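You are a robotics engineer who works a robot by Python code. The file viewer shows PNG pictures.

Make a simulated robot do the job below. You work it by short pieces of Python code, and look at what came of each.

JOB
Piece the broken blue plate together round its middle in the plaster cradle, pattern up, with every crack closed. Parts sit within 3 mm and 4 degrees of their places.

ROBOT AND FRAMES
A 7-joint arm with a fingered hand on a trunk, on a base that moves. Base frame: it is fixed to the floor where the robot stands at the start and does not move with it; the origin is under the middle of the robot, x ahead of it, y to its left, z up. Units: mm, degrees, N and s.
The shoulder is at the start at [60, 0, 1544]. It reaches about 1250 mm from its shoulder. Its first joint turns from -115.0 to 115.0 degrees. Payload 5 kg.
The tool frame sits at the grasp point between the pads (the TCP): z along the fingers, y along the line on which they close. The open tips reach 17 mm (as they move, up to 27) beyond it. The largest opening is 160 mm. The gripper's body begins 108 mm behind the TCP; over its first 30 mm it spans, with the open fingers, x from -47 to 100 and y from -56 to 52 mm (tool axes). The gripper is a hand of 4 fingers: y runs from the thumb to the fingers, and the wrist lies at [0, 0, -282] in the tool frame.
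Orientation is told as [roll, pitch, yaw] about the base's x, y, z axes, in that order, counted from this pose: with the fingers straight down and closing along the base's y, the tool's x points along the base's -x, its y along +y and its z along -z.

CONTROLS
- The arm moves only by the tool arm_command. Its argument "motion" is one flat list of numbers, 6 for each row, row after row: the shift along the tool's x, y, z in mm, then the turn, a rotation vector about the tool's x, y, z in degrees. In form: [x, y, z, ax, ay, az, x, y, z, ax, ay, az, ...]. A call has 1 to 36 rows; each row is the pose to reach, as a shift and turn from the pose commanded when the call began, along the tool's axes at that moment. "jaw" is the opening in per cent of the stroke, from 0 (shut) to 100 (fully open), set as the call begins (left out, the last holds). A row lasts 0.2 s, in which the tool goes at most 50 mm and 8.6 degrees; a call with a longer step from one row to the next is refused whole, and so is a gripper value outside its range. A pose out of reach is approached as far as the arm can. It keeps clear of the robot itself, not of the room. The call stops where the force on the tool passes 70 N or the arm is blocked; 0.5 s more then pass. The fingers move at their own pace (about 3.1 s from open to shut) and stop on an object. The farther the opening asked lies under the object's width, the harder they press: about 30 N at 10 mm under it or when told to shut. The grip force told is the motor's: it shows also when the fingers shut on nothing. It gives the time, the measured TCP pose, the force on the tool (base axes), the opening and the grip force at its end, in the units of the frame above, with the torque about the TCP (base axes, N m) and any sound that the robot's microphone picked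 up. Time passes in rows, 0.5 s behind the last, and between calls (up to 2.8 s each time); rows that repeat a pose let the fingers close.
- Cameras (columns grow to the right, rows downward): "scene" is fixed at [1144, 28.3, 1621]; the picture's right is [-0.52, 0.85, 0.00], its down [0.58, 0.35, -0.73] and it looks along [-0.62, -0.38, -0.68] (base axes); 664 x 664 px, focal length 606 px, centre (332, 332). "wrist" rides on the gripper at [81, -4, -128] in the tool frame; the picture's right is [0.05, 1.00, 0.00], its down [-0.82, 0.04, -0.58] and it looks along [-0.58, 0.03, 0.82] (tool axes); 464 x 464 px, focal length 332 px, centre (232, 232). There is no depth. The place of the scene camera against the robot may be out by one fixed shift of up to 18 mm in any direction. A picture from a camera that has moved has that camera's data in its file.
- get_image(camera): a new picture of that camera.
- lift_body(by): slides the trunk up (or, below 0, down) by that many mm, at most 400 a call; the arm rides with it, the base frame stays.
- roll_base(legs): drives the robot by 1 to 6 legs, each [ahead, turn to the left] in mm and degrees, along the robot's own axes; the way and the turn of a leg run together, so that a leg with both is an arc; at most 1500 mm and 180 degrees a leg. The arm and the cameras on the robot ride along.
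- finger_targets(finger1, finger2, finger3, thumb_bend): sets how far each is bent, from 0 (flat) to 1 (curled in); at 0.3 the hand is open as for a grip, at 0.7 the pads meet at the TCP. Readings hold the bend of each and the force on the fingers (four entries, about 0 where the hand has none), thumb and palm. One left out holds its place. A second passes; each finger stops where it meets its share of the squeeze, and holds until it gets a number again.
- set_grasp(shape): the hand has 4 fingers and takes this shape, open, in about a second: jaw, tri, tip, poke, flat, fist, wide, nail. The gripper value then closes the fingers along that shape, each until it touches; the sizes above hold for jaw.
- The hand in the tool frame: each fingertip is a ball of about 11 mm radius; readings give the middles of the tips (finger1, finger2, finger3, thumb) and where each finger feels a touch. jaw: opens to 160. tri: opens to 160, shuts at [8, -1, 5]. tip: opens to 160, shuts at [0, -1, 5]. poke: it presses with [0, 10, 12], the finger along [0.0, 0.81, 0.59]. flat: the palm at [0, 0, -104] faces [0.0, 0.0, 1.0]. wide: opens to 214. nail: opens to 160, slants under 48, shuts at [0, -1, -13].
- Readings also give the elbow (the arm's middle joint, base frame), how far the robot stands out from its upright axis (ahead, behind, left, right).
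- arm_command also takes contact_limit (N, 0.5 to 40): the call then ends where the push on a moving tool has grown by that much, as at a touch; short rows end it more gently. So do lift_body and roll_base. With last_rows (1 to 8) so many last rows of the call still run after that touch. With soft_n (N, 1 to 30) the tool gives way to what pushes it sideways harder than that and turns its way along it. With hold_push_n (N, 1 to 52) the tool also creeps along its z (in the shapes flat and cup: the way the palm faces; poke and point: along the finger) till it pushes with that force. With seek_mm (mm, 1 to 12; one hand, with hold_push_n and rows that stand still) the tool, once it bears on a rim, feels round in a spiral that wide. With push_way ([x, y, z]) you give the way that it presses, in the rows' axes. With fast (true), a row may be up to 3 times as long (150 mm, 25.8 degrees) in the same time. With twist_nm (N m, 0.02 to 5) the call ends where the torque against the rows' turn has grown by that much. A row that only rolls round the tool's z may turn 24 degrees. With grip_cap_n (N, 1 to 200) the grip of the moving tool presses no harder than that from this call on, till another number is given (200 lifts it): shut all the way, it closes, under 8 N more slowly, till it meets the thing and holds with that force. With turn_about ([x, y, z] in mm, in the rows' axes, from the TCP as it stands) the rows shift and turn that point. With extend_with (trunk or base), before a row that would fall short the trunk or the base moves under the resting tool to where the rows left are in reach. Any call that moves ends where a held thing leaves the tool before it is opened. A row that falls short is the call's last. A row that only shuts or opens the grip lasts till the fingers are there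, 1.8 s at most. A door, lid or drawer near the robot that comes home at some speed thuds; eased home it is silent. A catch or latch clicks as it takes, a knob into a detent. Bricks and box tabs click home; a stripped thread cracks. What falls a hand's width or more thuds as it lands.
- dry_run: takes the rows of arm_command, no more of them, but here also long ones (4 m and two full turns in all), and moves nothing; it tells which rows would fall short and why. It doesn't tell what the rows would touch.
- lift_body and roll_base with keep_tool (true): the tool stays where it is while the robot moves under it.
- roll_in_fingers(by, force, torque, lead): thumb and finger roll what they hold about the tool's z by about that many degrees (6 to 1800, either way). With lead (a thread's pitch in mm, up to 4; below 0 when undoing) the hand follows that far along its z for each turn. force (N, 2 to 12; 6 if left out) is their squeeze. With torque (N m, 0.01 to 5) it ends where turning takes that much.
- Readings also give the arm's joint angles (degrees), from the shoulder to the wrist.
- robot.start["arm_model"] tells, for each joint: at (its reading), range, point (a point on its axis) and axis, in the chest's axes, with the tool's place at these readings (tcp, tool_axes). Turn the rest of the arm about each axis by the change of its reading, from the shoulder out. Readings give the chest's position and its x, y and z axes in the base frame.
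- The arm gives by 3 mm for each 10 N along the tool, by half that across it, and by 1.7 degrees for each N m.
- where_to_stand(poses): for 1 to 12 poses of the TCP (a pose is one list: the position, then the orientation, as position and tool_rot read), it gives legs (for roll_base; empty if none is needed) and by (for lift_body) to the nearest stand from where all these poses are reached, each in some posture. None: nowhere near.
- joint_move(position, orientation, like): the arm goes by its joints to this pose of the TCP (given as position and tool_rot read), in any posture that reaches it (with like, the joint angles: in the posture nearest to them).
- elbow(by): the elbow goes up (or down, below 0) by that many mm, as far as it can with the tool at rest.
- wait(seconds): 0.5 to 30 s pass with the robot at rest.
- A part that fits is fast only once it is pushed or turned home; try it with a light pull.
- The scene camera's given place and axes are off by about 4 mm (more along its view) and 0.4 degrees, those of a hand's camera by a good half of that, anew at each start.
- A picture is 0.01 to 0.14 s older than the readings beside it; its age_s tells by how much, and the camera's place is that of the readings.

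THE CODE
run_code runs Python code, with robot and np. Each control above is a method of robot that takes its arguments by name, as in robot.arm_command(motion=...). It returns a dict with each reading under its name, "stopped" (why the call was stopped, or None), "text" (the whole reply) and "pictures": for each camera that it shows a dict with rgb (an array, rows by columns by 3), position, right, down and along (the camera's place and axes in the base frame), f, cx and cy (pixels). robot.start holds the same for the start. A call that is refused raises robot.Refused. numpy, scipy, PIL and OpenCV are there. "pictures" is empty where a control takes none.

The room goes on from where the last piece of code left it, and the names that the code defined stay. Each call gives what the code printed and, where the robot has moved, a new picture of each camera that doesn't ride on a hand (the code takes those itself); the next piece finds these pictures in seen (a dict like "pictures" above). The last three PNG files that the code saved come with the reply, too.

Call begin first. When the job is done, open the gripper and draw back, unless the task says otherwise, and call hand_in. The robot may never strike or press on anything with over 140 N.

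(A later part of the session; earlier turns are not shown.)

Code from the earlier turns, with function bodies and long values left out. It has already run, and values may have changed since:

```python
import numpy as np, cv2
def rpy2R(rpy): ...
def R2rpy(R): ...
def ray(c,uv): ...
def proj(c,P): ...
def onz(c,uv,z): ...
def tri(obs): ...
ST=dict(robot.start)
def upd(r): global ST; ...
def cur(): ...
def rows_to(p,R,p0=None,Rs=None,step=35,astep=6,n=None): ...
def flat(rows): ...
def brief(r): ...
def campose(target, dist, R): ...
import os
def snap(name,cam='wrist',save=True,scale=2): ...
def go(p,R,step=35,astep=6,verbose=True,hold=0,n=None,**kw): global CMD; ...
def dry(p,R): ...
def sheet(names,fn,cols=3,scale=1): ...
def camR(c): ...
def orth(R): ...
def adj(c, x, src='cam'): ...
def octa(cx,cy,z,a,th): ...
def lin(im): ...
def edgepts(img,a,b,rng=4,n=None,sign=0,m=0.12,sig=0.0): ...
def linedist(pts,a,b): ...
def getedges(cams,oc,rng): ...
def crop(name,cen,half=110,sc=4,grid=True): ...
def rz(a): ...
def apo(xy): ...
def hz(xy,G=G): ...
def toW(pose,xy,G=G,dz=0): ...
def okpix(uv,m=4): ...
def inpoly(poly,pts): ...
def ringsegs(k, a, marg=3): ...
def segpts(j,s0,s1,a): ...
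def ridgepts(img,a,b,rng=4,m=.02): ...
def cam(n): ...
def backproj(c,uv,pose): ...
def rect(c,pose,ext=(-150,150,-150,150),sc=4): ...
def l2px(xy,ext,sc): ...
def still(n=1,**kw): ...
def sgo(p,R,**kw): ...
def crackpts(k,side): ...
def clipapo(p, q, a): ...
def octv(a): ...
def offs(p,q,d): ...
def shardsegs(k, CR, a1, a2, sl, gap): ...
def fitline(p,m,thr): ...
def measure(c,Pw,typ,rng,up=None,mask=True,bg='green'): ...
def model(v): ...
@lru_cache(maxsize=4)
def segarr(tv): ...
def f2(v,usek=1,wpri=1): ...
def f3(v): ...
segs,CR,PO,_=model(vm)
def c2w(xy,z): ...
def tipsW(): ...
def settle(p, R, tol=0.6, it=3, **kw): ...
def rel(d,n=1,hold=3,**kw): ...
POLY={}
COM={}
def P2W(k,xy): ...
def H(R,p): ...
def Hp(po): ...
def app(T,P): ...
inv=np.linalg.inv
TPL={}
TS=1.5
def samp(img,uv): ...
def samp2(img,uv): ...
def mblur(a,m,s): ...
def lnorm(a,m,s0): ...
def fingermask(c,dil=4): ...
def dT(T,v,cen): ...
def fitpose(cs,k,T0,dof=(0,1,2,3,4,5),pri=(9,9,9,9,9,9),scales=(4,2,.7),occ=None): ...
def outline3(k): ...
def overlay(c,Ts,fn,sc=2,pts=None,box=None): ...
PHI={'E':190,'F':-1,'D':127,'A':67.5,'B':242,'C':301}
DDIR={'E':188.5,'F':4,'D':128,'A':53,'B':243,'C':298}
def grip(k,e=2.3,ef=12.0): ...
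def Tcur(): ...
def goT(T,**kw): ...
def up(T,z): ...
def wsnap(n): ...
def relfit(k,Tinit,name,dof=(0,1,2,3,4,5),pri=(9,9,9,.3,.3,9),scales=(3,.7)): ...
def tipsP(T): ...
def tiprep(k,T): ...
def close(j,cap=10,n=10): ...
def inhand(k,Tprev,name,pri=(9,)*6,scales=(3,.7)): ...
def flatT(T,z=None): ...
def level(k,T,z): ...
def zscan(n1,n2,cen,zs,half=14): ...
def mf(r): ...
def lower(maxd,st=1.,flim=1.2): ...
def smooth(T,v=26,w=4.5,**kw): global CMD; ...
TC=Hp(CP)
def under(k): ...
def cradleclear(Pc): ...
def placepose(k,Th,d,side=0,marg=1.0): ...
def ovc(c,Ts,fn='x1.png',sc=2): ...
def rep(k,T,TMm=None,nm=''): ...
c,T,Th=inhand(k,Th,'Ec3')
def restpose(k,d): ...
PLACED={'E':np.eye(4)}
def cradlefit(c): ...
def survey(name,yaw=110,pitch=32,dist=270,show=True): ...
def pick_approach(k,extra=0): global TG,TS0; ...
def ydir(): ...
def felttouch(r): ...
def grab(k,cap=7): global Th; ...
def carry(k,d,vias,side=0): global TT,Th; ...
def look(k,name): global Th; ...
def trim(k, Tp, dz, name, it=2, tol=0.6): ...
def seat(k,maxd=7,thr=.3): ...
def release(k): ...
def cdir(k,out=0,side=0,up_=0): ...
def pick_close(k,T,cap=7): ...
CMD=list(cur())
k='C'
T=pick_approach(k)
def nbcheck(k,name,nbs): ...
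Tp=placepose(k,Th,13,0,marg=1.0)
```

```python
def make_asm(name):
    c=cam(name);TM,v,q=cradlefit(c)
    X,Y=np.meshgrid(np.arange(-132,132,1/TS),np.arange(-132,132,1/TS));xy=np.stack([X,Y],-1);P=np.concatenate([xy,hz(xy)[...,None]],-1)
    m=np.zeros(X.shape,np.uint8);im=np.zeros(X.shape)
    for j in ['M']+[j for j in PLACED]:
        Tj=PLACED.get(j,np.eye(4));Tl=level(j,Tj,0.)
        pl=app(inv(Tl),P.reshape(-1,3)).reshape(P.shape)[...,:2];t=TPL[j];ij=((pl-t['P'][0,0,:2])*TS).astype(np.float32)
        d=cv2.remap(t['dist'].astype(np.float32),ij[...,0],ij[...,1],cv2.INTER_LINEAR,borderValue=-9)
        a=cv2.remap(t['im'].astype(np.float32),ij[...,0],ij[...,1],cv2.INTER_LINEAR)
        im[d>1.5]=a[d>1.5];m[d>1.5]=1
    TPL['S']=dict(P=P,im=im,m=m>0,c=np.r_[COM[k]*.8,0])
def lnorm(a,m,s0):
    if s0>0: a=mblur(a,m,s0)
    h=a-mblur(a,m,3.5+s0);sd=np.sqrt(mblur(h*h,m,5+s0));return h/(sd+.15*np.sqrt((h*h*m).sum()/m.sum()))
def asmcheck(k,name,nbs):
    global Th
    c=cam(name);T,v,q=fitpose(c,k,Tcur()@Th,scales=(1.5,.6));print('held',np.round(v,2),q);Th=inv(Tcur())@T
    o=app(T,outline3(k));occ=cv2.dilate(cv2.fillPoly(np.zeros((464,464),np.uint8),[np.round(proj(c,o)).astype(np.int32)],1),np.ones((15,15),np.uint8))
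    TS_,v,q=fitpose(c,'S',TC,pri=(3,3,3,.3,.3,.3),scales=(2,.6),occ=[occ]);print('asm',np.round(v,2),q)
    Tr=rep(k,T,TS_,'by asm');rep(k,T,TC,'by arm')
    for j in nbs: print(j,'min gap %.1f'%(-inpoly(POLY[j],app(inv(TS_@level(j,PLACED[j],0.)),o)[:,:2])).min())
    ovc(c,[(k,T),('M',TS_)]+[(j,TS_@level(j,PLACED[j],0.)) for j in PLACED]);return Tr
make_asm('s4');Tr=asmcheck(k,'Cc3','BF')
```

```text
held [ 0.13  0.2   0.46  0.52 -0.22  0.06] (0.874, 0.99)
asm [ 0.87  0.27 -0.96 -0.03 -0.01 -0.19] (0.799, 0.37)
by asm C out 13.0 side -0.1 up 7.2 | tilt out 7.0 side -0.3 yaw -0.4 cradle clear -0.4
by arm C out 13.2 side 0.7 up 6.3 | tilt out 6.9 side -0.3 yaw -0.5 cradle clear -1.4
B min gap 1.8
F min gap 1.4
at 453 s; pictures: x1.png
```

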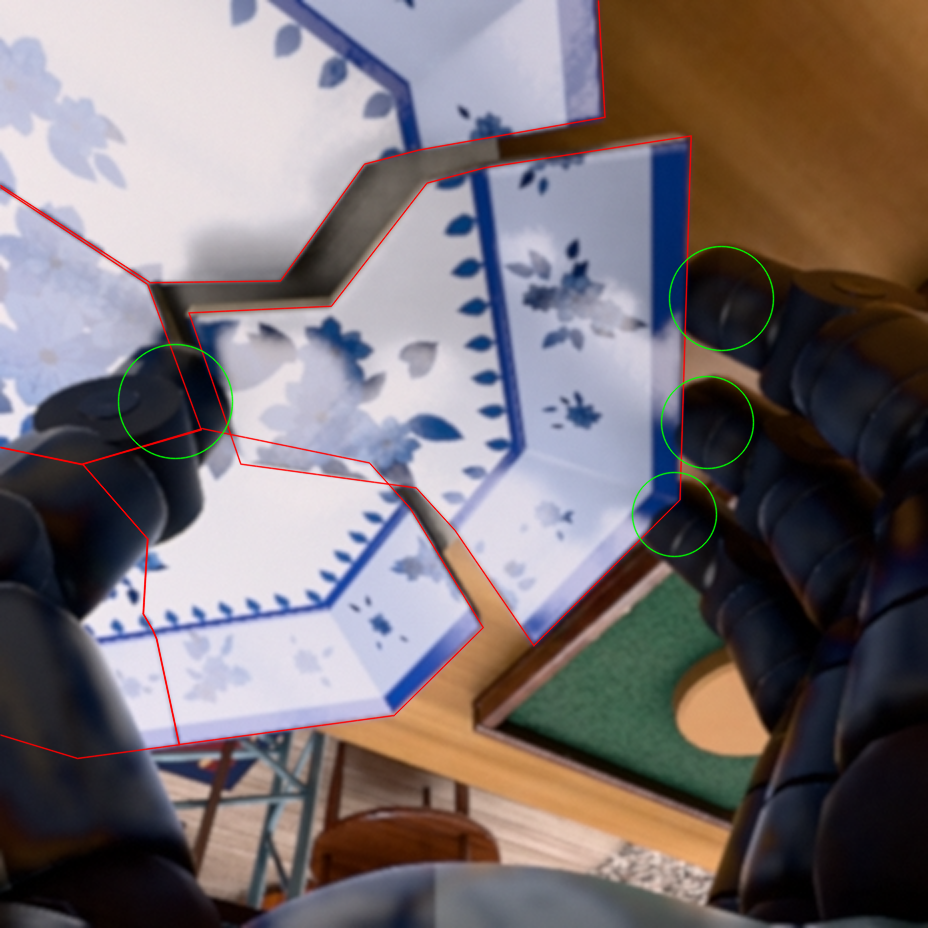

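```python
release(k)
```

```text
p=[737.3, -200.8, 888.6] rpy=[1.5, 1.2, -169.5] F=[-0.6, 0.2, -0.1] T=[0.04, -0.02, 0.01] w=112.3 g=0.0 stop=None [0.0, 0.1, 0.1, 0.0, 0.1, 0.0] [[29.8, 67.8, 6.0], [0.6, 68.4, 6.8], [-30.4, 68.7, 6.0], [0.2, -71.0, 3.3]] None []
M [ 1.08  0.56 -0.44  0.    0.   -0.05] (0.149, 0.44)
(0.903, 1.0) C out 0.4 side -0.4 up -0.7 | tilt out -0.5 side -0.0 yaw 0.0 cradle clear -1.3
tip gaps [26.4 20.3 18.8 -9.8] tip z [14.6 13.2 13.3 14.2]
at 456 s; pictures: scene, x1.png
```

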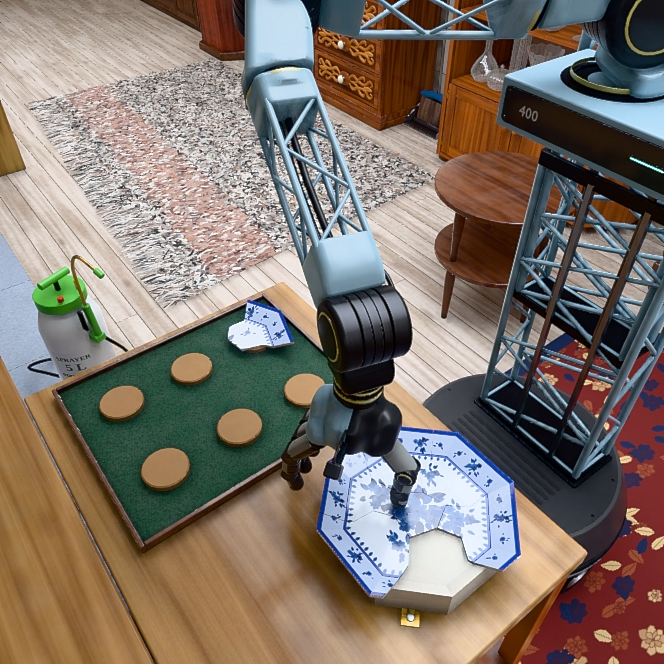

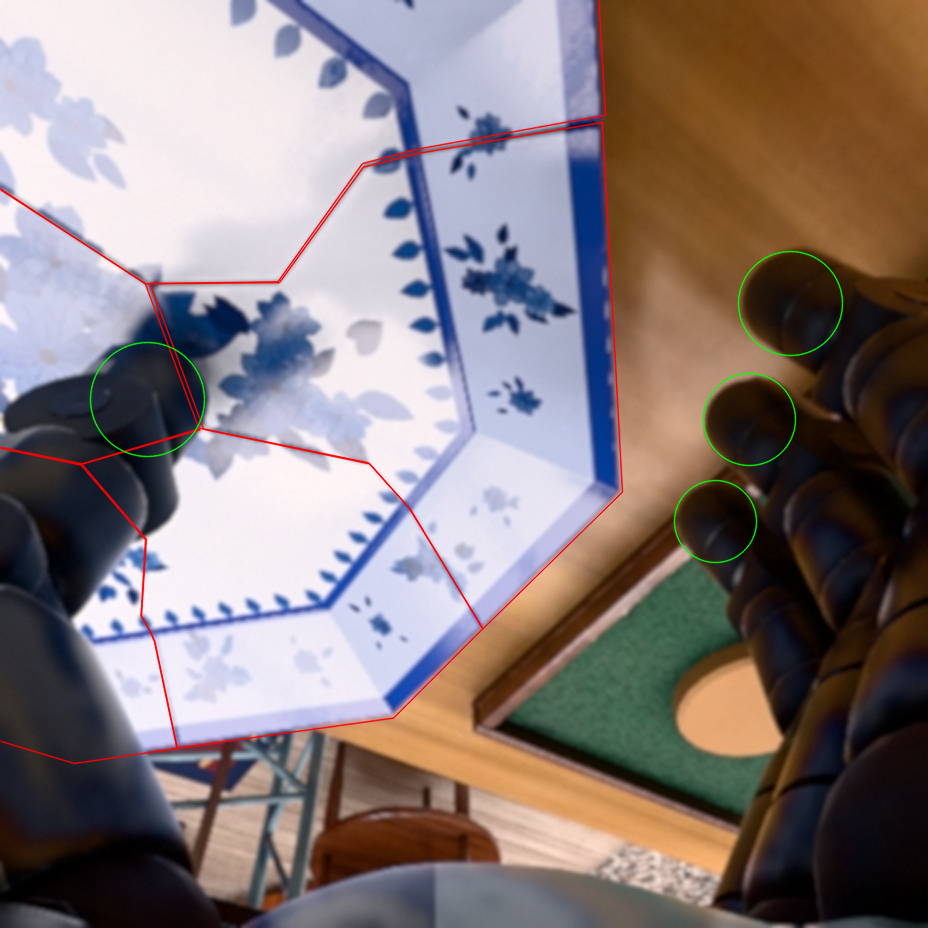

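```python
rel([0,0,80],n=7,hold=0)
Tg,gi=grip('A',e=-3,ef=13);TA=TC@Tg;print(TA[:3,3],R2rpy(TA[:3,:3]),gi)
pA=TA[:3,3]+[8,5,25]
rows=rows_to(pA+[0,0,50],rpy2R([1.5,0,316]),CMD[0],CMD[1],n=16)+rows_to(pA-[0,0,15],rpy2R([1.5,0,318]),CMD[0],CMD[1],n=1)
print(robot.dry_run(motion=flat(rows))['text'][:400])
c,TM=survey('s5',yaw=158,pitch=32,dist=300)
```

```text
[779.58509958 -44.54656424 881.87519531] [  8.38139679   0.         -43.6916212 ] {'st': np.float64(18.0), 'sf': [np.float64(140.8), np.float64(151.9), np.float64(140.0)], 'lat': -1.0, 'roll': np.float64(8.381396790153929), 'width': np.float64(102.23333333333335), 'open': np.float64(126.44999999999999), 'yt': np.float64(-65.87860243948468)}
every row is in reach
fingertips at the last pose, as now bent (base frame): [[809.0, 29.0, 887.0], [831.0, 9.0, 886.0], [854.0, -10.0, 887.0], [738.0, -94.0, 885.0]]
p=[736.0, -107.7, 1018.3] rpy=[0.0, 32.1, 158.0] F=[-0.2, 0.1, -0.9] T=[-0.02, 0.02, -0.01] w=160.1 g=0.1 stop=None [0.0, 0.0, 0.0, 0.0, 0.0, 0.0] [28.8, 79.2, 67.5, 132.1, 50.5, -75.9, 22.7] [-2.9 -2.1 -0. ]
M [-0.02 -1.43 -0.19  0.    0.   -0.05] (0.944, 1.0)
(0.96, 1.0) E out -0.2 side 0.2 up 0.7 | tilt out -1.1 side -0.0 yaw 0.0 cradle clear -0.5
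(0.973, 1.0) F out 0.3 side 0.1 up 1.0 | tilt out 0.5 side -0.1 yaw 0.3 cradle clear 0.5
(0.94, 1.0) D out 0.5 side 0.0 up 0.4 | tilt out -1.4 side -0.0 yaw 0.3 cradle clear -1.3
(0.969, 1.0) B out -0.2 side 0.4 up 0.7 | tilt out -0.5 side -0.4 yaw 0.1 cradle clear -0.1
(0.985, 1.0) C out 0.3 side 0.1 up 0.3 | tilt out -0.6 side -0.2 yaw -0.0 cradle clear -0.5
at 460 s; pictures: scene, x2.png
```

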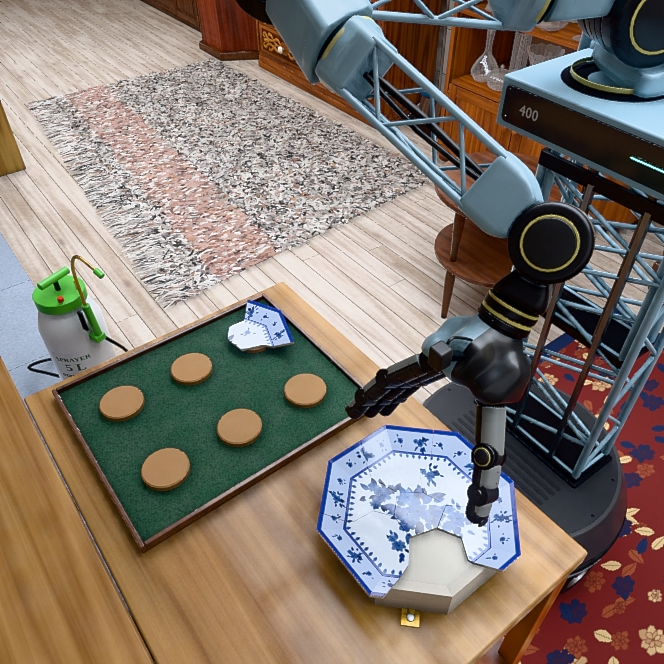

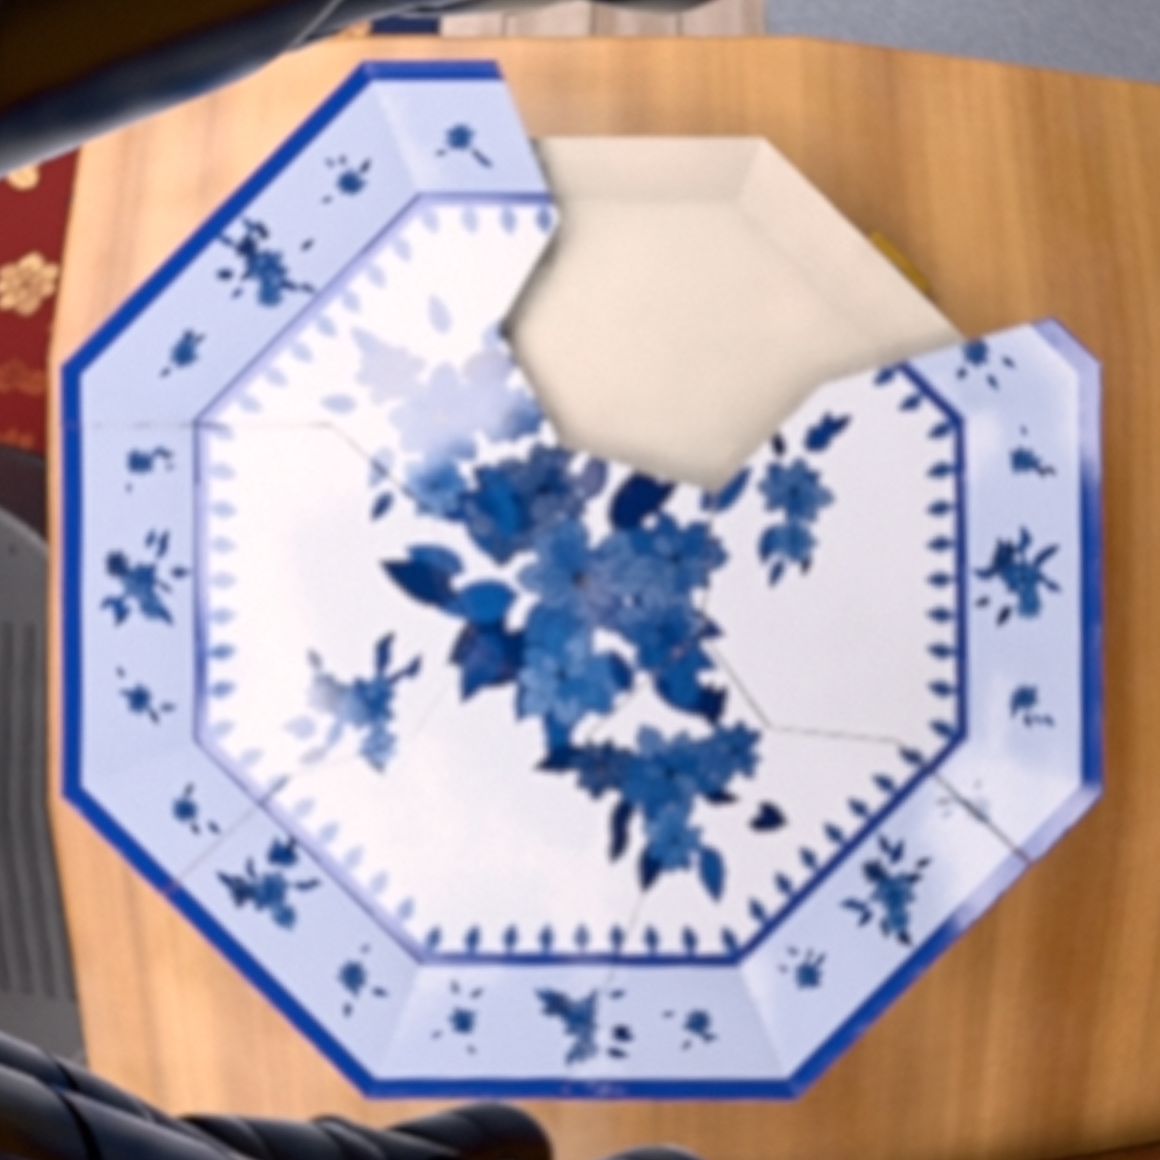

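```python
def grip(k,e=2.3,ef=12.0):
    ph=np.radians(PHI[k]);u=np.array([np.cos(ph),np.sin(ph)]);w=np.array([-u[1],u[0]])
    lat=COM[k]@w+LATOFF.get(k,0)
    ss=np.arange(0,175,.1)
    def dist(l): return inpoly(POLY[k],l*w+ss[:,None]*u)
    d=dist(lat);st=ss[np.argmax(d>-12.8)]
    sf=[ss[len(ss)-1-np.argmax(dist(lat+x)[::-1]>-11)] for x in (30,0,-30)]
    smid=(st+13+np.mean([max(sf),np.median(sf)])-11)/2
    L=np.mean(sf)-st;roll=np.degrees(np.arcsin((ef-e+2.4)/L))
    R=rpy2R([roll,0,PHI[k]-90])
    yt=(st-smid)/np.cos(np.radians(roll))
    p=np.r_[lat*w+st*u,e]-R@np.array([0,yt,4.4])
    half=max(-(yt+13),max(sf)-smid-11)
    return H(R,p),dict(st=st,sf=sf,lat=lat,roll=roll,width=np.mean(sf)-st-24,open=2*(half+5.5),yt=yt,th=lat*w+st*u)
LATOFF={}
for ph in (52,55,58,61,74,77,80):
  for lo in (-3,0,3):
    PHI['A']=ph;LATOFF['A']=lo;g_=grip('A')[1];a,b=CR[1][0],CR[2][0];t=(b-a)/np.linalg.norm(b-a)
    print(ph,lo,np.round(g_['sf'],1),'thumb along edge %.1f of %.1f'%((g_['th']-a)@t,np.linalg.norm(b-a)),round(g_['lat'],1))
```

```text
52 -3 [141.8 144.5 140.8] thumb along edge 37.7 of 40.4 17.9
52 0 [139.5 144.8 141.2] thumb along edge 40.9 of 40.4 20.9
52 3 [137.1 145.2 141.5] thumb along edge 43.9 of 40.4 23.9
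55 -3 [142.1 145.7 140.5] thumb along edge 33.6 of 40.4 13.3
55 0 [140.  146.3 141. ] thumb along edge 36.8 of 40.4 16.3
55 3 [137.9 146.8 141.5] thumb along edge 39.9 of 40.4 19.3
58 -3 [142.4 146.9 140. ] thumb along edge 29.7 of 40.4 8.7
58 0 [140.5 147.6 140.7] thumb along edge 32.7 of 40.4 11.7
58 3 [138.6 148.3 141.4] thumb along edge 35.9 of 40.4 14.7
61 -3 [142.6 148.1 139.5] thumb along edge 25.8 of 40.4 4.0
61 0 [141.  148.9 140.3] thumb along edge 28.9 of 40.4 7.0
61 3 [139.3 149.8 141.2] thumb along edge 31.9 of 40.4 10.0
74 -3 [143.  151.  135.8] thumb along edge 9.6 of 40.4 -16.2
74 0 [142.1 150.7 137.5] thumb along edge 12.6 of 40.4 -13.2
74 3 [141.2 149.8 139.2] thumb along edge 15.6 of 40.4 -10.2
77 -3 [142.8 149.7 134.8] thumb along edge 5.8 of 40.4 -20.8
77 0 [142.1 149.1 136.6] thumb along edge 8.8 of 40.4 -17.8
77 3 [141.4 148.4 138.5] thumb along edge 11.8 of 40.4 -14.8
80 -3 [142.6 147.9 133.6] thumb along edge 2.0 of 40.4 -25.4
80 0 [142.1 147.4 135.7] thumb along edge 5.1 of 40.4 -22.4
80 3 [141.5 146.8 137.8] thumb along edge 8.1 of 40.4 -19.4
at 460 s; pictures: none, as the robot has not moved
```

```python
k='A';PHI['A']=59.5;LATOFF['A']=0
smooth(H(rpy2R([5,10,110]),[680,-280,1010]),v=40,w=6.5)
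T=pick_approach(k);print(ST['elbow'])
```

```text
p=[676.7, -281.0, 1008.9] rpy=[5.1, 9.9, 109.9] F=[0.4, -0.6, -0.1] T=[0.01, 0.01, -0.01] w=160.1 g=0.1 stop=None [0.0, 0.0, 0.0, 0.1, 0.0, 0.0] [44.6, 81.2, 73.0, 119.0, 83.6, -80.4, 32.4] [-3.3 -1.  -1.1]
p=[523.6, -527.3, 981.3] rpy=[9.2, -0.2, 64.8] F=[0.1, 0.0, -0.1] T=[0.01, -0.01, -0.03] w=121.4 g=0.0 stop=None [0.0, 0.1, 0.0, 0.1, 0.0, 0.0] [73.5, 84.4, 71.9, 108.9, 95.3, -78.3, 35.4] [-3.6 -1.7 -2.2]
p=[524.1, -527.2, 889.6] rpy=[9.2, -0.2, 64.9] F=[-0.5, -0.3, 0.6] T=[-0.01, 0.0, -0.03] w=121.4 g=0.1 stop=None [0.0, 0.0, 0.0, 0.0, 0.1, 0.1] [71.7, 88.4, 66.1, 106.0, 90.7, -73.9, 35.4] [-3.1 -1.6 -0.9]
settled [-0.5  0.9  0.7] [ 0.53 -0.05  0.34] [-0.2, 0.5, 0.2]
[-0.72 -0.07  0.44  0.12 -0.17 -0.05] (0.945, 1.0)
tip gaps [11.2  5.8 12.1  5. ] tip z [49.5 49.3 49.7 26.2]
corr [ 0.6 -1.7 -0.2]
p=[525.4, -524.5, 878.0] rpy=[9.6, -0.5, 65.3] F=[-0.3, 0.0, -0.1] T=[-0.01, 0.01, 0.01] w=121.4 g=0.0 stop=None | err [-4.6  0.1 -1.7] [ 0.34 -0.11 -0.07]
p=[527.1, -525.4, 862.9] rpy=[9.6, -0.5, 65.3] F=[0.1, 1.0, 0.3] T=[0.04, 0.0, 0.04] w=121.4 g=0.1 stop=None | err [-2.9 -0.8 -1.8] [ 0.34 -0.11 -0.07]
[0.0, 0.1, 0.0, 0.0, 0.0, 0.0] None
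[ 0.36  0.52 -0.62  0.1  -0.18 -0.02] (0.948, 1.0)
tip gaps [10.2  3.7 10.1  6.5] tip z [22.2 22.1 22.4 -1. ]
[153.4, -596.8, 1331.9]
at 473 s; pictures: scene, x1.png
```

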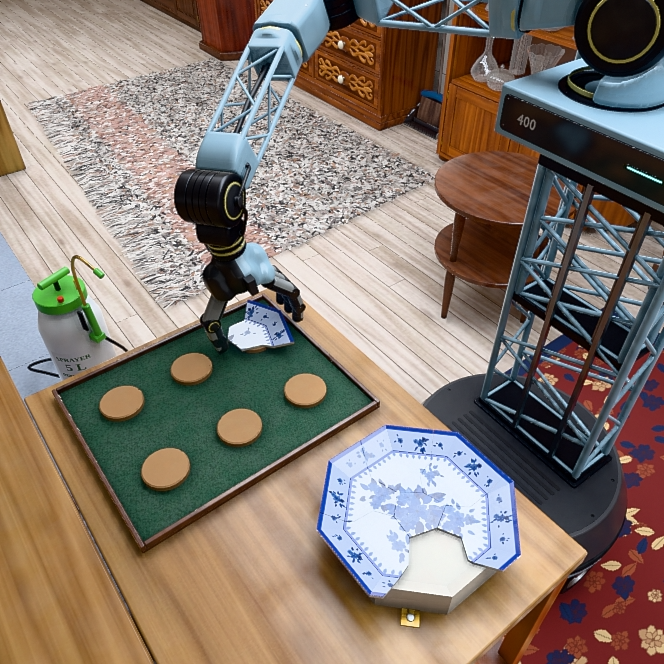

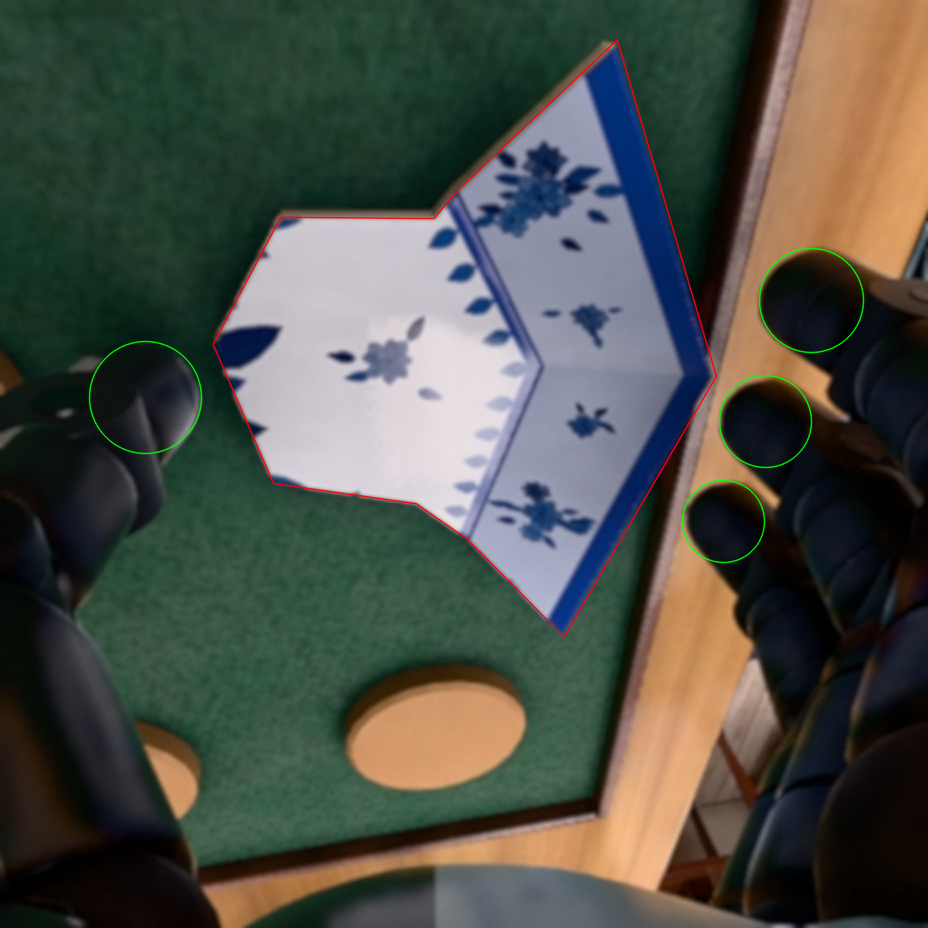

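```python
pick_close(k,T)
```

```text
p=[527.0, -525.7, 863.4] rpy=[9.6, -0.5, 65.3] F=[-0.2, -0.6, 0.9] T=[0.01, -0.03, 0.02] w=115.8 g=0.1 stop=None [0.0, 0.0, 0.0, 0.0, 0.1, 0.1]
tip gaps [8.2 1.9 9.9 3.5] tip z [23.  22.5 22.9  1.5]
  z 861.2 [0.0, 0.0, 0.1, 0.0, 0.1, 0.0] None
  z 861.1 [0.0, 0.0, 0.1, 0.0, 0.0, 0.2] None
  z 859.6 [0.1, 0.1, 0.0, 0.0, 0.1, 0.1] None
  z 857.7 [0.0, 0.0, 0.1, 0.0, 0.1, 0.0] None
  z 857.8 [0.0, 0.0, 0.0, 0.0, 1.2, 0.1] [None, None, None, [7.1, -78.4, 17.8]]
[ 0.23  0.43 -0.36  0.08 -0.18 -0.01] (0.947, 1.0)
tip gaps [ 8.4  2.3 10.3  3.2] tip z [16.6 16.2 16.5 -4.5]
p=[525.5, -525.1, 857.3] rpy=[9.5, -0.5, 65.3] F=[-0.3, 0.6, -0.5] T=[-0.02, -0.06, 0.03] w=95.2 g=7.6 stop=None [1.4, 4.6, 1.1, 0.0, 6.7, 0.0] [[30.0, 55.6, 6.5], [0.1, 62.2, 6.0], [-30.1, 55.3, 6.0], [-0.3, -66.2, 4.0]] [[26.1, 47.2, 5.1], [1.8, 54.1, 4.8], [-27.8, 46.4, 3.9], [1.4, -56.1, 5.7]]
Ag d [-0.9 -0.5  0.5  0.1 -0.2 -0.1] (0.945, 1.0) tilt [ 0.3 -0.4 95.4] com [ 519.7 -522.8  846.6]
tip gaps [-1.9 -3.1 -1.9 -1.8] tip z [12.9 14.6 13.7 -3.5]
p=[524.9, -524.3, 863.1] rpy=[9.6, -0.6, 65.3] F=[-0.2, 0.1, -1.3] T=[0.02, -0.05, 0.03] w=95.1 g=6.9 stop=None [1.3, 4.4, 0.9, 0.1, 6.9, 0.0] [[26.3, 47.0, 5.2], [1.8, 54.0, 4.5], [-27.7, 45.6, 4.8], [1.5, -55.4, 4.9]]
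Ag2 d [-0.1 -0.1 -0.1  0.1 -0.1 -0. ] (0.941, 1.0) tilt [ 0.4 -0.6 95.3] com [ 519.1 -522.   852.2]
tip gaps [-1.8 -3.  -1.8 -1.8] tip z [13.  14.6 13.7 -3.3]
at 484 s; pictures: scene, x1.png
```

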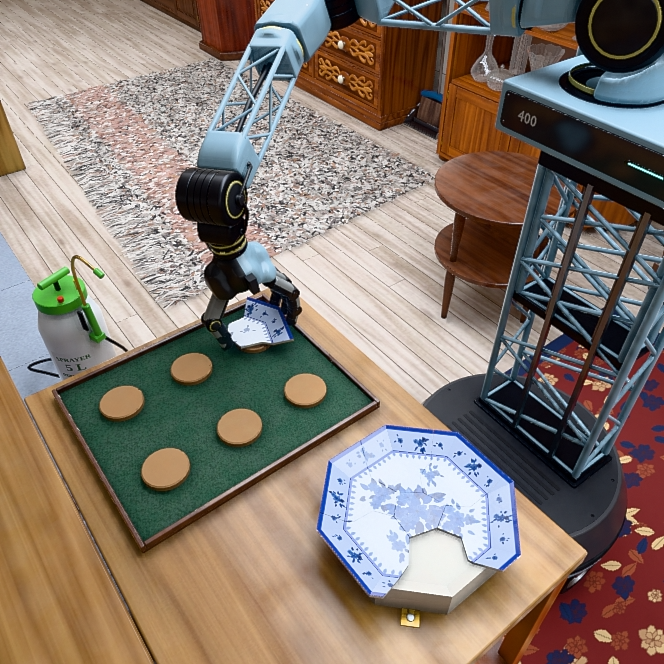

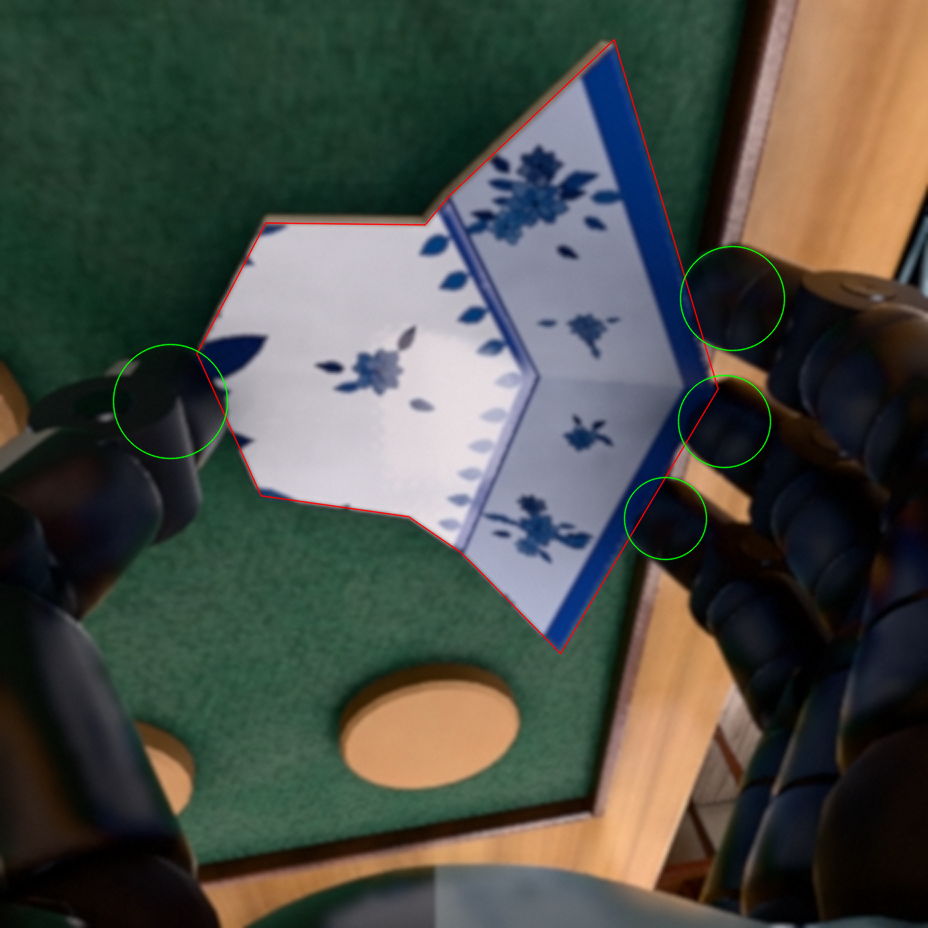

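```python
DDIR['A']=53
make_asm('s5')
def look(k,name):
    global Th
    c,T,Th=inhand(k,Th,name)
    return asmcheck(k,name,'FD')
carry(k,14.5,[([640,-420,950],130),([780,-300,950],200),([850,-150,950],262)])
Tp=placepose(k,Th,14.5,0,marg=1.2)
Tr=trim(k,Tp,5,'Ac2');print(ST['joint angles'])
```

```text
p=[525.3, -524.0, 943.3] rpy=[9.6, -0.6, 65.3] F=[1.0, -0.9, -0.3] T=[0.02, -0.05, 0.0] w=95.1 g=6.4 stop=None [1.4, 4.5, 1.0, 0.1, 6.8, 0.0] [72.4, 84.4, 69.3, 108.2, 95.2, -76.1, 34.9] [-3.4  0.  -2.4]
Ac d [-0.1  0.  -0.   0.1  0.  -0. ] (0.94, 1.0) tilt [ 0.5 -0.6 95.3] com [ 519.5 -521.8  932.4]
tip gaps [-1.8 -2.9 -1.7 -1.9] tip z [12.9 14.6 13.7 -3.2]
p=[637.9, -421.0, 949.6] rpy=[6.9, -0.2, 129.6] F=[-0.3, -0.1, -0.6] T=[0.03, 0.01, -0.01] w=95.0 g=6.6 stop=None [1.8, 5.0, 1.2, 0.1, 7.6, 0.1] [57.1, 83.5, 70.0, 110.9, 88.0, -76.0, -9.3] [-2.1 -1.  -0.4]
p=[776.9, -301.0, 948.8] rpy=[6.9, 0.5, -160.1] F=[0.4, -0.1, -1.0] T=[0.02, -0.01, -0.02] w=95.0 g=7.3 stop=None [1.9, 5.0, 1.1, 0.0, 7.6, 0.0] [40.0, 84.4, 70.4, 104.5, 83.7, -72.0, -66.9] [-3.1 -1.  -1.2]
p=[848.0, -152.0, 951.4] rpy=[7.1, 0.2, -98.4] F=[0.3, 0.5, -0.4] T=[-0.01, 0.01, -0.01] w=94.5 g=7.4 stop=None [1.8, 4.9, 1.2, 0.1, 7.6, 0.0] [27.3, 85.1, 72.0, 100.4, 85.3, -67.7, -120.2] [-2.  -2.   1.4]
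tilt 7.3 inner underside above floor 16.2 com apo 98.7
[795.2 -36.4 892.3] [  1.5  -0.3 -51.2]
p=[792.3, -37.7, 941.6] rpy=[1.7, -0.5, -51.3] F=[0.4, 0.0, -1.8] T=[-0.02, 0.02, -0.02] w=94.5 g=7.3 stop=None [2.0, 5.0, 1.1, 0.1, 7.5, 0.0] [20.0, 85.2, 71.8, 104.7, 89.1, -69.8, -157.1] [-2.9 -1.3 -0.7]
Ac0 d [-0.2  0.3 -0.2  0.3  0.  -0.2] (0.984, 1.0) tilt [ -6.    3.4 -21.7] com [795.6 -34.1 929.8]
tip gaps [-2.1 -3.  -1.7 -3.2] tip z [12.7 14.5 13.7 -3.8]
tilt 7.0 inner underside above floor 15.8 com apo 98.7
p=[793.0, -39.3, 907.7] rpy=[1.5, -0.4, -50.9] F=[0.8, 0.2, -2.0] T=[-0.01, 0.01, -0.01] w=94.5 g=7.2 stop=None [2.0, 5.0, 1.1, 0.1, 7.5, 0.0] [19.3, 87.0, 69.4, 103.6, 87.1, -67.9, -157.4] [-2.3 -2.6  0.3]
settled [-1.1  2.1  0.5] [ 0.03 -0.05  0.  ] [0.7, -0.2, -0.6]
Ac1 d [-0.  0. -0.  0. -0. -0.] (0.984, 1.0) tilt [ -6.    3.5 -21.4] com [797.4 -31.  896.1]
tip gaps [-2.1 -3.  -1.7 -3.2] tip z [12.7 14.4 13.7 -3.7]
held [-0.02  0.    0.02  0.01  0.    0.  ] (0.984, 1.0)
asm [ 0.31  1.27  0.62  0.02 -0.14 -0.12] (0.922, 0.29)
by asm A out 13.9 side 2.0 up 24.5 | tilt out 7.0 side -0.7 yaw 0.1 cradle clear 16.1
by arm A out 15.1 side 2.5 up 25.2 | tilt out 6.9 side -0.8 yaw -0.0 cradle clear 16.4
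F min gap 3.9
D min gap 0.4
tilt 7.5 inner underside above floor 16.5 com apo 98.8
Ac2 d [ 0. -0. -0. -0. -0. -0.] (0.984, 1.0) tilt [ -6.    3.5 -21.4] com [797.4 -31.  896. ]
tip gaps [-2.1 -3.  -1.7 -3.2] tip z [12.7 14.5 13.7 -3.7]
held [ 0.    0.   -0.    0.01 -0.01 -0.  ] (0.984, 1.0)
asm [ 0.3   1.28  0.63  0.03 -0.14 -0.12] (0.928, 0.29)
by asm A out 13.9 side 1.9 up 24.4 | tilt out 7.0 side -0.7 yaw 0.1 cradle clear 16.1
by arm A out 15.1 side 2.4 up 25.1 | tilt out 6.9 side -0.8 yaw -0.0 cradle clear 16.4
F min gap 3.9
D min gap 0.5
Ac2 d [-0.  0.  0.  0.  0.  0.] (0.984, 1.0) tilt [ -5.9   3.6 -21.3] com [799.4 -32.4 886.5]
tip gaps [-2.1 -3.  -1.7 -3.2] tip z [12.7 14.4 13.7 -3.7]
held [ 0.    0.   -0.    0.   -0.01 -0.  ] (0.984, 1.0)
asm [ 0.35  0.73  1.01  0.1   0.01 -0.02] (0.921, 0.28)
by asm A out 15.3 side 0.1 up 14.5 | tilt out 6.9 side -0.8 yaw 0.1 cradle clear 5.6
by arm A out 16.0 side 0.2 up 15.5 | tilt out 6.8 side -0.7 yaw 0.1 cradle clear 6.3
F min gap 2.3
D min gap 2.4
[18.9, 87.7, 69.2, 102.9, 86.5, -67.8, -157.6]
at 508 s; pictures: scene, x1.png
```

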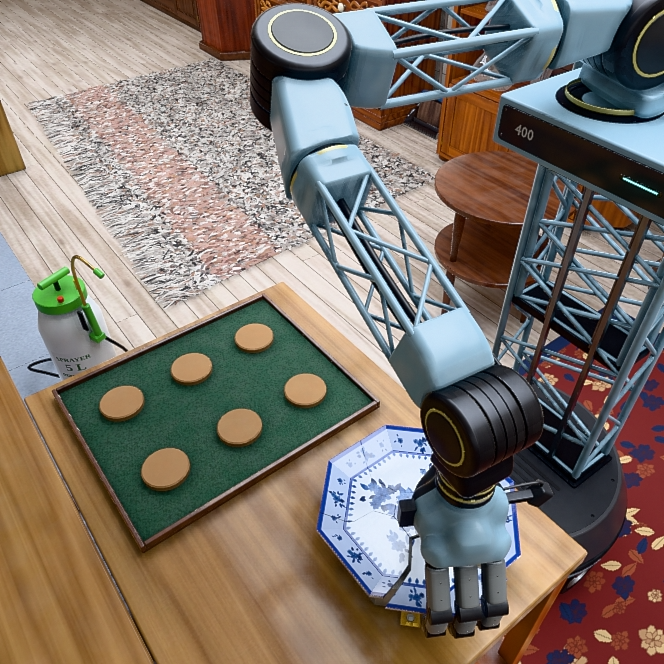

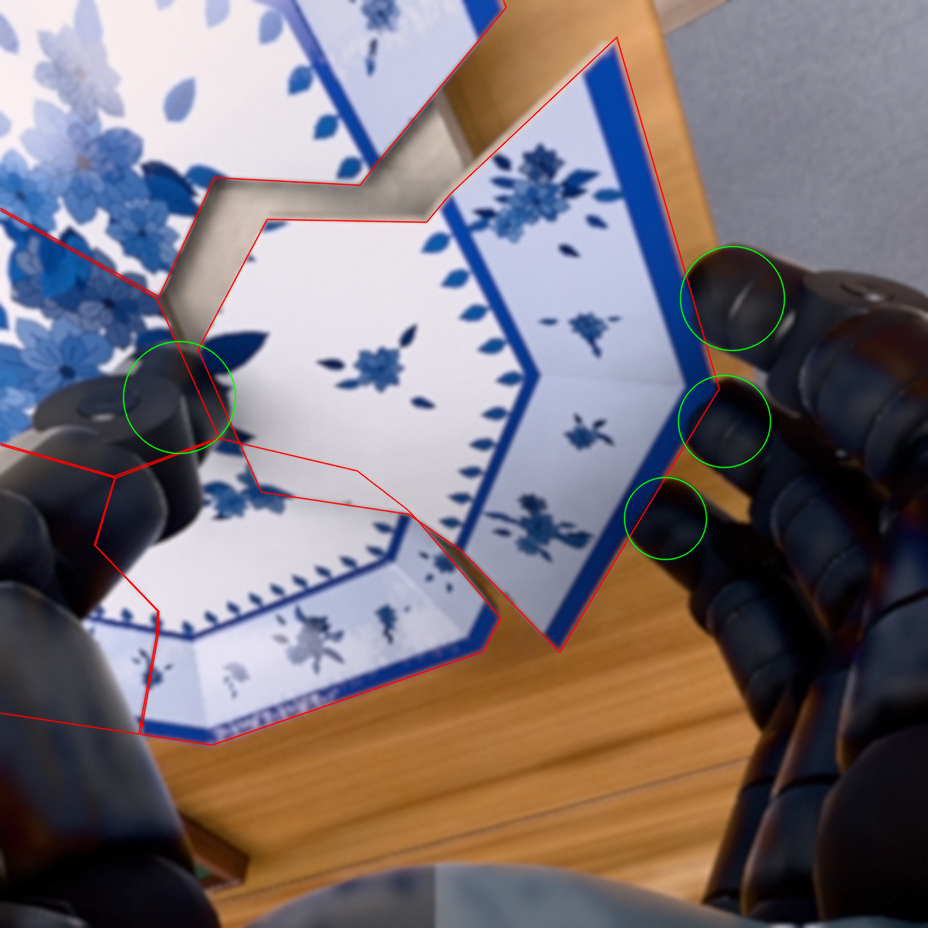

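```python
rel(cdir(k,-1,0,0),hold=3)
Tr=seat(k,maxd=9,thr=-.5);print(tipsP(TC)[3])
```

```text
[795.2, -37.3, 896.4] [-0.16 -0.18 -1.14] [2.0, 4.9, 1.1, 0.0, 7.5, 0.0] [1.6, -54.7, 6.9]
[794.8, -36.7, 895.4] [ 0.39  0.   -1.51] [2.0, 4.8, 1.1, 0.1, 7.5, 0.0] [1.9, -54.8, 6.2]
[794.7, -37.2, 894.2] [ 0.19  0.26 -1.08] [2.0, 4.8, 1.1, 0.0, 7.5, 0.1] [2.5, -54.5, 5.9]
[794.0, -36.7, 893.1] [ 0.01 -0.01 -1.12] [2.0, 5.0, 1.1, 0.0, 7.4, 0.1] [2.7, -55.3, 5.5]
[792.4, -36.4, 891.9] [ 0.02 -0.12 -1.18] [2.0, 4.8, 1.1, 0.1, 7.6, 0.1] [1.4, -54.6, 5.8]
[794.0, -37.2, 891.0] [-0.44 -0.29  0.05] [1.9, 4.7, 1.0, 0.1, 7.7, 0.0] [1.7, -55.9, 6.3]
Ac3 d [-0.1 -0.   0.2  0.1  0.1  0. ] (0.983, 1.0) tilt [ -5.8   3.7 -21.3] com [797.1 -33.5 879.4]
tip gaps [-2.  -2.9 -1.6 -3.3] tip z [12.4 14.2 13.5 -3.8]
held [-0.01  0.    0.01  0.01  0.    0.  ] (0.983, 1.0)
asm [-0.06 -0.27  0.02  0.01 -0.08  0.01] (0.914, 0.29)
by asm A out 13.7 side 0.5 up 8.4 | tilt out 6.9 side -0.4 yaw 0.1 cradle clear 0.1
by arm A out 13.5 side 0.4 up 8.4 | tilt out 6.8 side -0.5 yaw 0.1 cradle clear 0.1
F min gap 2.5
D min gap 1.8
[11.43500842 31.8178921  12.8765939 ]
at 517 s; pictures: scene, x1.png
```

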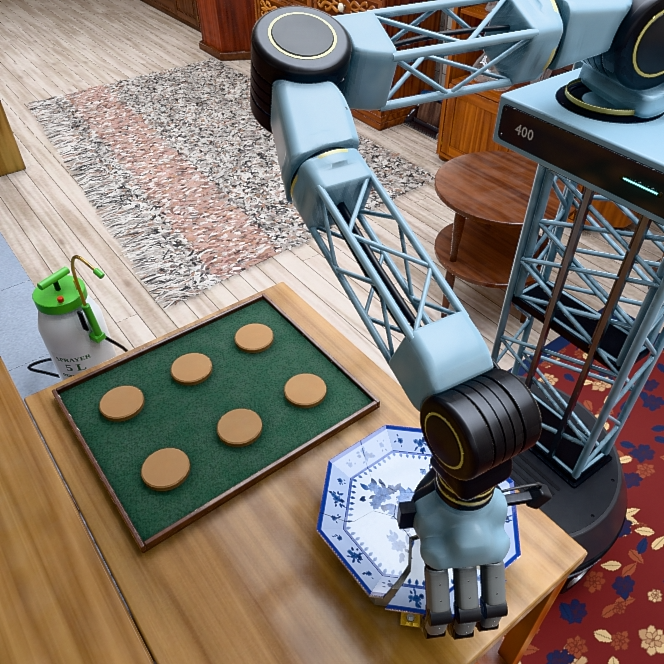

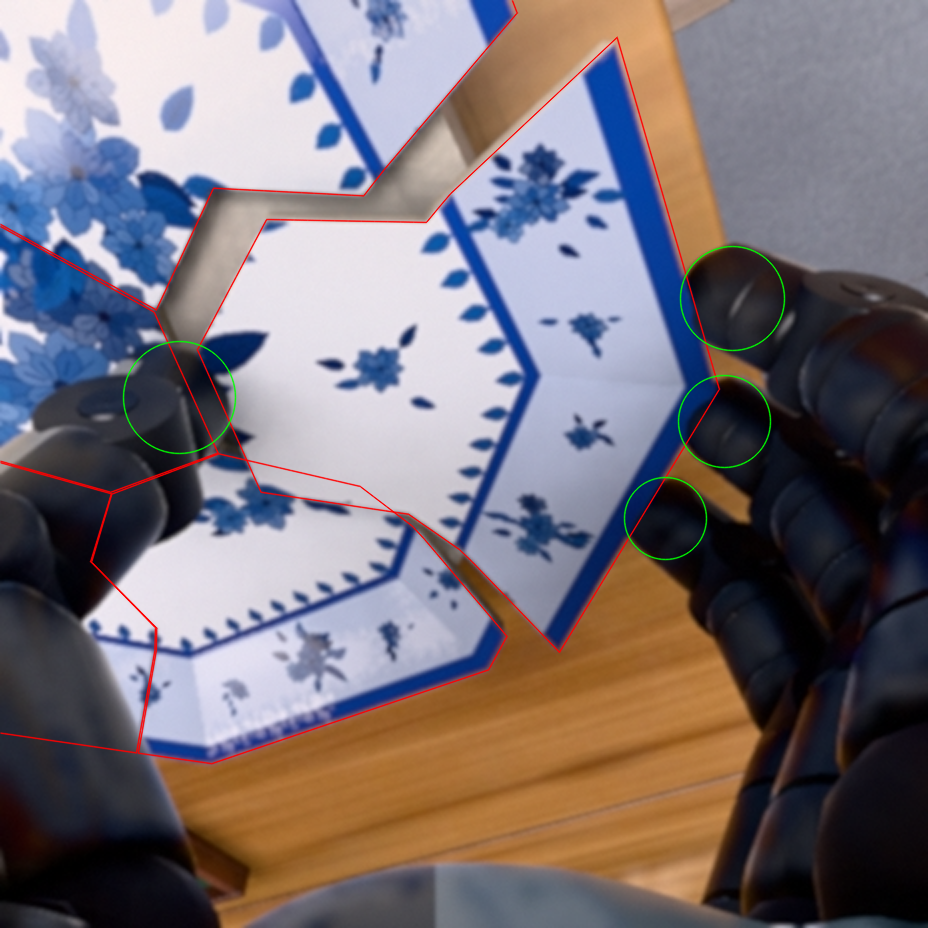

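```python
release(k)
```

```text
p=[794.1, -37.1, 890.9] rpy=[1.6, -0.3, -50.9] F=[-0.2, 0.1, -1.0] T=[-0.02, 0.0, -0.01] w=121.6 g=0.0 stop=None [0.1, 0.1, 0.0, 0.0, 0.0, 0.1] [[30.2, 70.8, 5.5], [0.2, 72.1, 6.7], [-29.7, 70.8, 6.0], [0.2, -72.1, 4.4]] None []
M [-0.19 -0.1   0.1   0.    0.    0.04] (0.707, 0.32)
(0.972, 1.0) A out -0.0 side -0.3 up -0.0 | tilt out -0.2 side -0.1 yaw 0.3 cradle clear -0.4
tip gaps [23.6 21.7 28.1 -9.5] tip z [16.  14.9 15.7 13.8]
at 520 s; pictures: scene, x1.png
```

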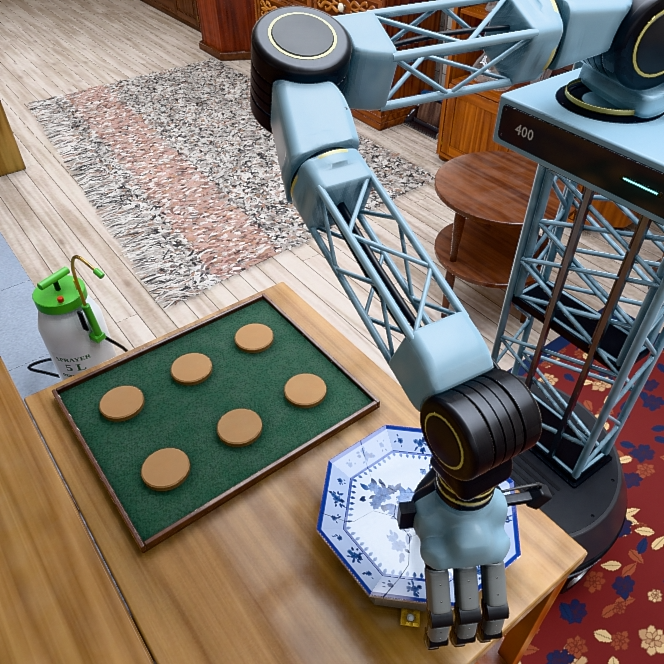

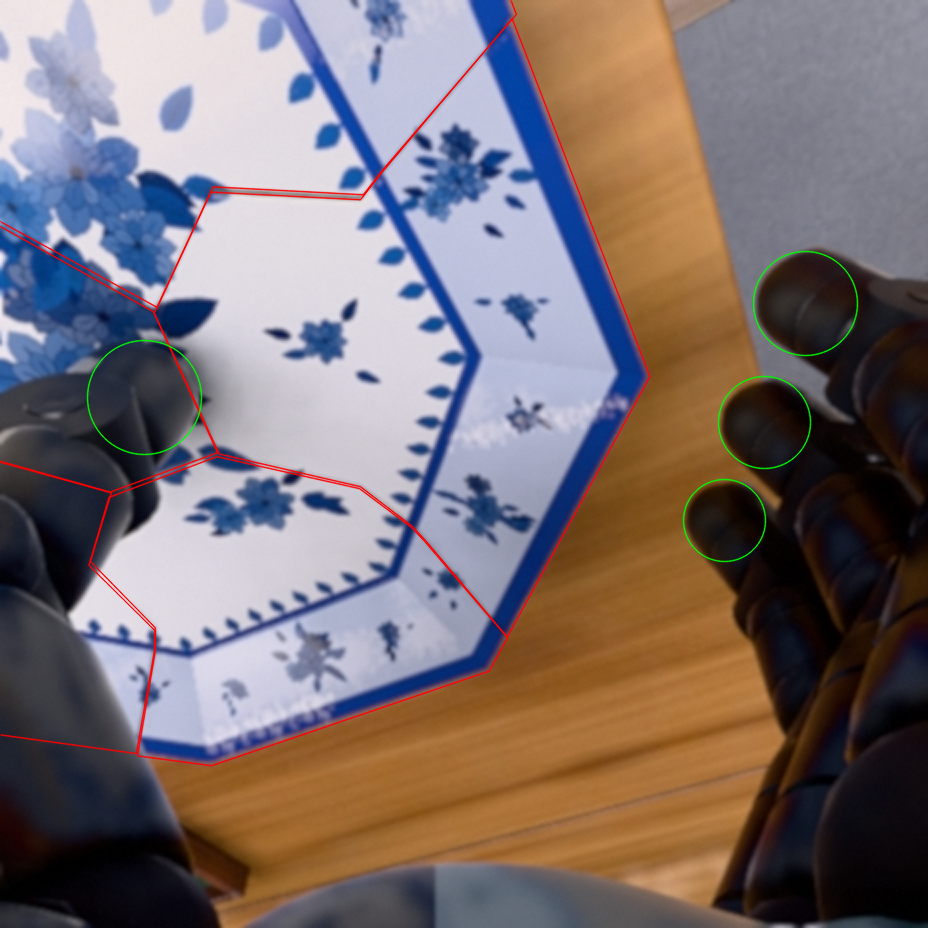

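```python
rel([0,0,90],n=7,hold=0)
c,TM=survey('s6',yaw=250,pitch=32,dist=300)
os.replace('x2.png','x3.png')
c,TM=survey('s7',yaw=160,pitch=33,dist=300)
for j in PLACED:
    Tl=PLACED[j];o=outline3(j);d=np.linalg.norm((app(Tl,o)-o)[:,:2],axis=1);print(j,'max outline shift in plane %.1f'%d.max())
```

```text
p=[719.2, -89.5, 1016.9] rpy=[-0.1, 32.1, -110.1] F=[0.1, 0.1, -0.7] T=[0.01, 0.0, 0.0] w=159.8 g=0.1 stop=None [0.1, 0.0, 0.0, 0.0, 0.0, 0.1] [48.4, 89.6, 80.5, 121.2, 98.6, -51.8, -115.0] [-3.8 -2.4 -1.4]
M [-0.28 -0.5  -0.2   0.    0.    0.06] (0.957, 1.0)
(0.949, 1.0) E out -0.0 side 0.0 up 0.9 | tilt out -1.3 side -0.0 yaw -0.1 cradle clear -0.6
(0.966, 1.0) F out 0.1 side 0.0 up 1.3 | tilt out 0.5 side -0.2 yaw 0.1 cradle clear 0.8
(0.961, 1.0) D out 0.5 side -0.1 up 0.8 | tilt out -1.8 side 0.1 yaw 0.2 cradle clear -1.3
(0.975, 1.0) B out -0.3 side 0.2 up 1.1 | tilt out -0.6 side -0.4 yaw 0.1 cradle clear 0.2
(0.973, 1.0) C out 0.1 side 0.0 up 0.9 | tilt out -0.4 side -0.3 yaw -0.1 cradle clear 0.2
(0.977, 1.0) A out 0.0 side -0.2 up 1.0 | tilt out 0.2 side -0.0 yaw 0.3 cradle clear 0.7
p=[732.3, -105.3, 1017.4] rpy=[-0.1, 33.0, 159.8] F=[0.4, 0.1, 0.5] T=[-0.01, 0.01, 0.01] w=159.8 g=0.0 stop=None [0.0, 0.0, 0.0, 0.1, 0.1, 0.0] [35.1, 95.9, 82.1, 134.3, 47.6, -92.5, 6.8] [-4.2 -1.2 -1.2]
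M [-0.64 -0.58 -0.14  0.    0.   -0.05] (0.934, 1.0)
(0.961, 1.0) E out -0.2 side 0.2 up 0.7 | tilt out -1.3 side -0.1 yaw -0.0 cradle clear -0.8
(0.972, 1.0) F out 0.2 side 0.1 up 1.0 | tilt out 0.6 side -0.1 yaw 0.2 cradle clear 0.5
(0.943, 1.0) D out 0.5 side 0.1 up 0.4 | tilt out -2.0 side -0.0 yaw 0.4 cradle clear -2.0
(0.98, 1.0) B out -0.3 side 0.4 up 0.8 | tilt out -0.5 side -0.2 yaw 0.2 cradle clear 0.2
(0.988, 1.0) C out 0.1 side 0.2 up 0.7 | tilt out -0.2 side -0.3 yaw 0.0 cradle clear 0.3
(0.982, 1.0) A out -0.1 side -0.1 up 0.9 | tilt out 0.1 side 0.2 yaw 0.5 cradle clear 0.4
E max outline shift in plane 0.6
F max outline shift in plane 0.7
D max outline shift in plane 0.8
B max outline shift in plane 0.8
C max outline shift in plane 0.3
A max outline shift in plane 0.7
at 530 s; pictures: scene, x3.png, x2.png
```

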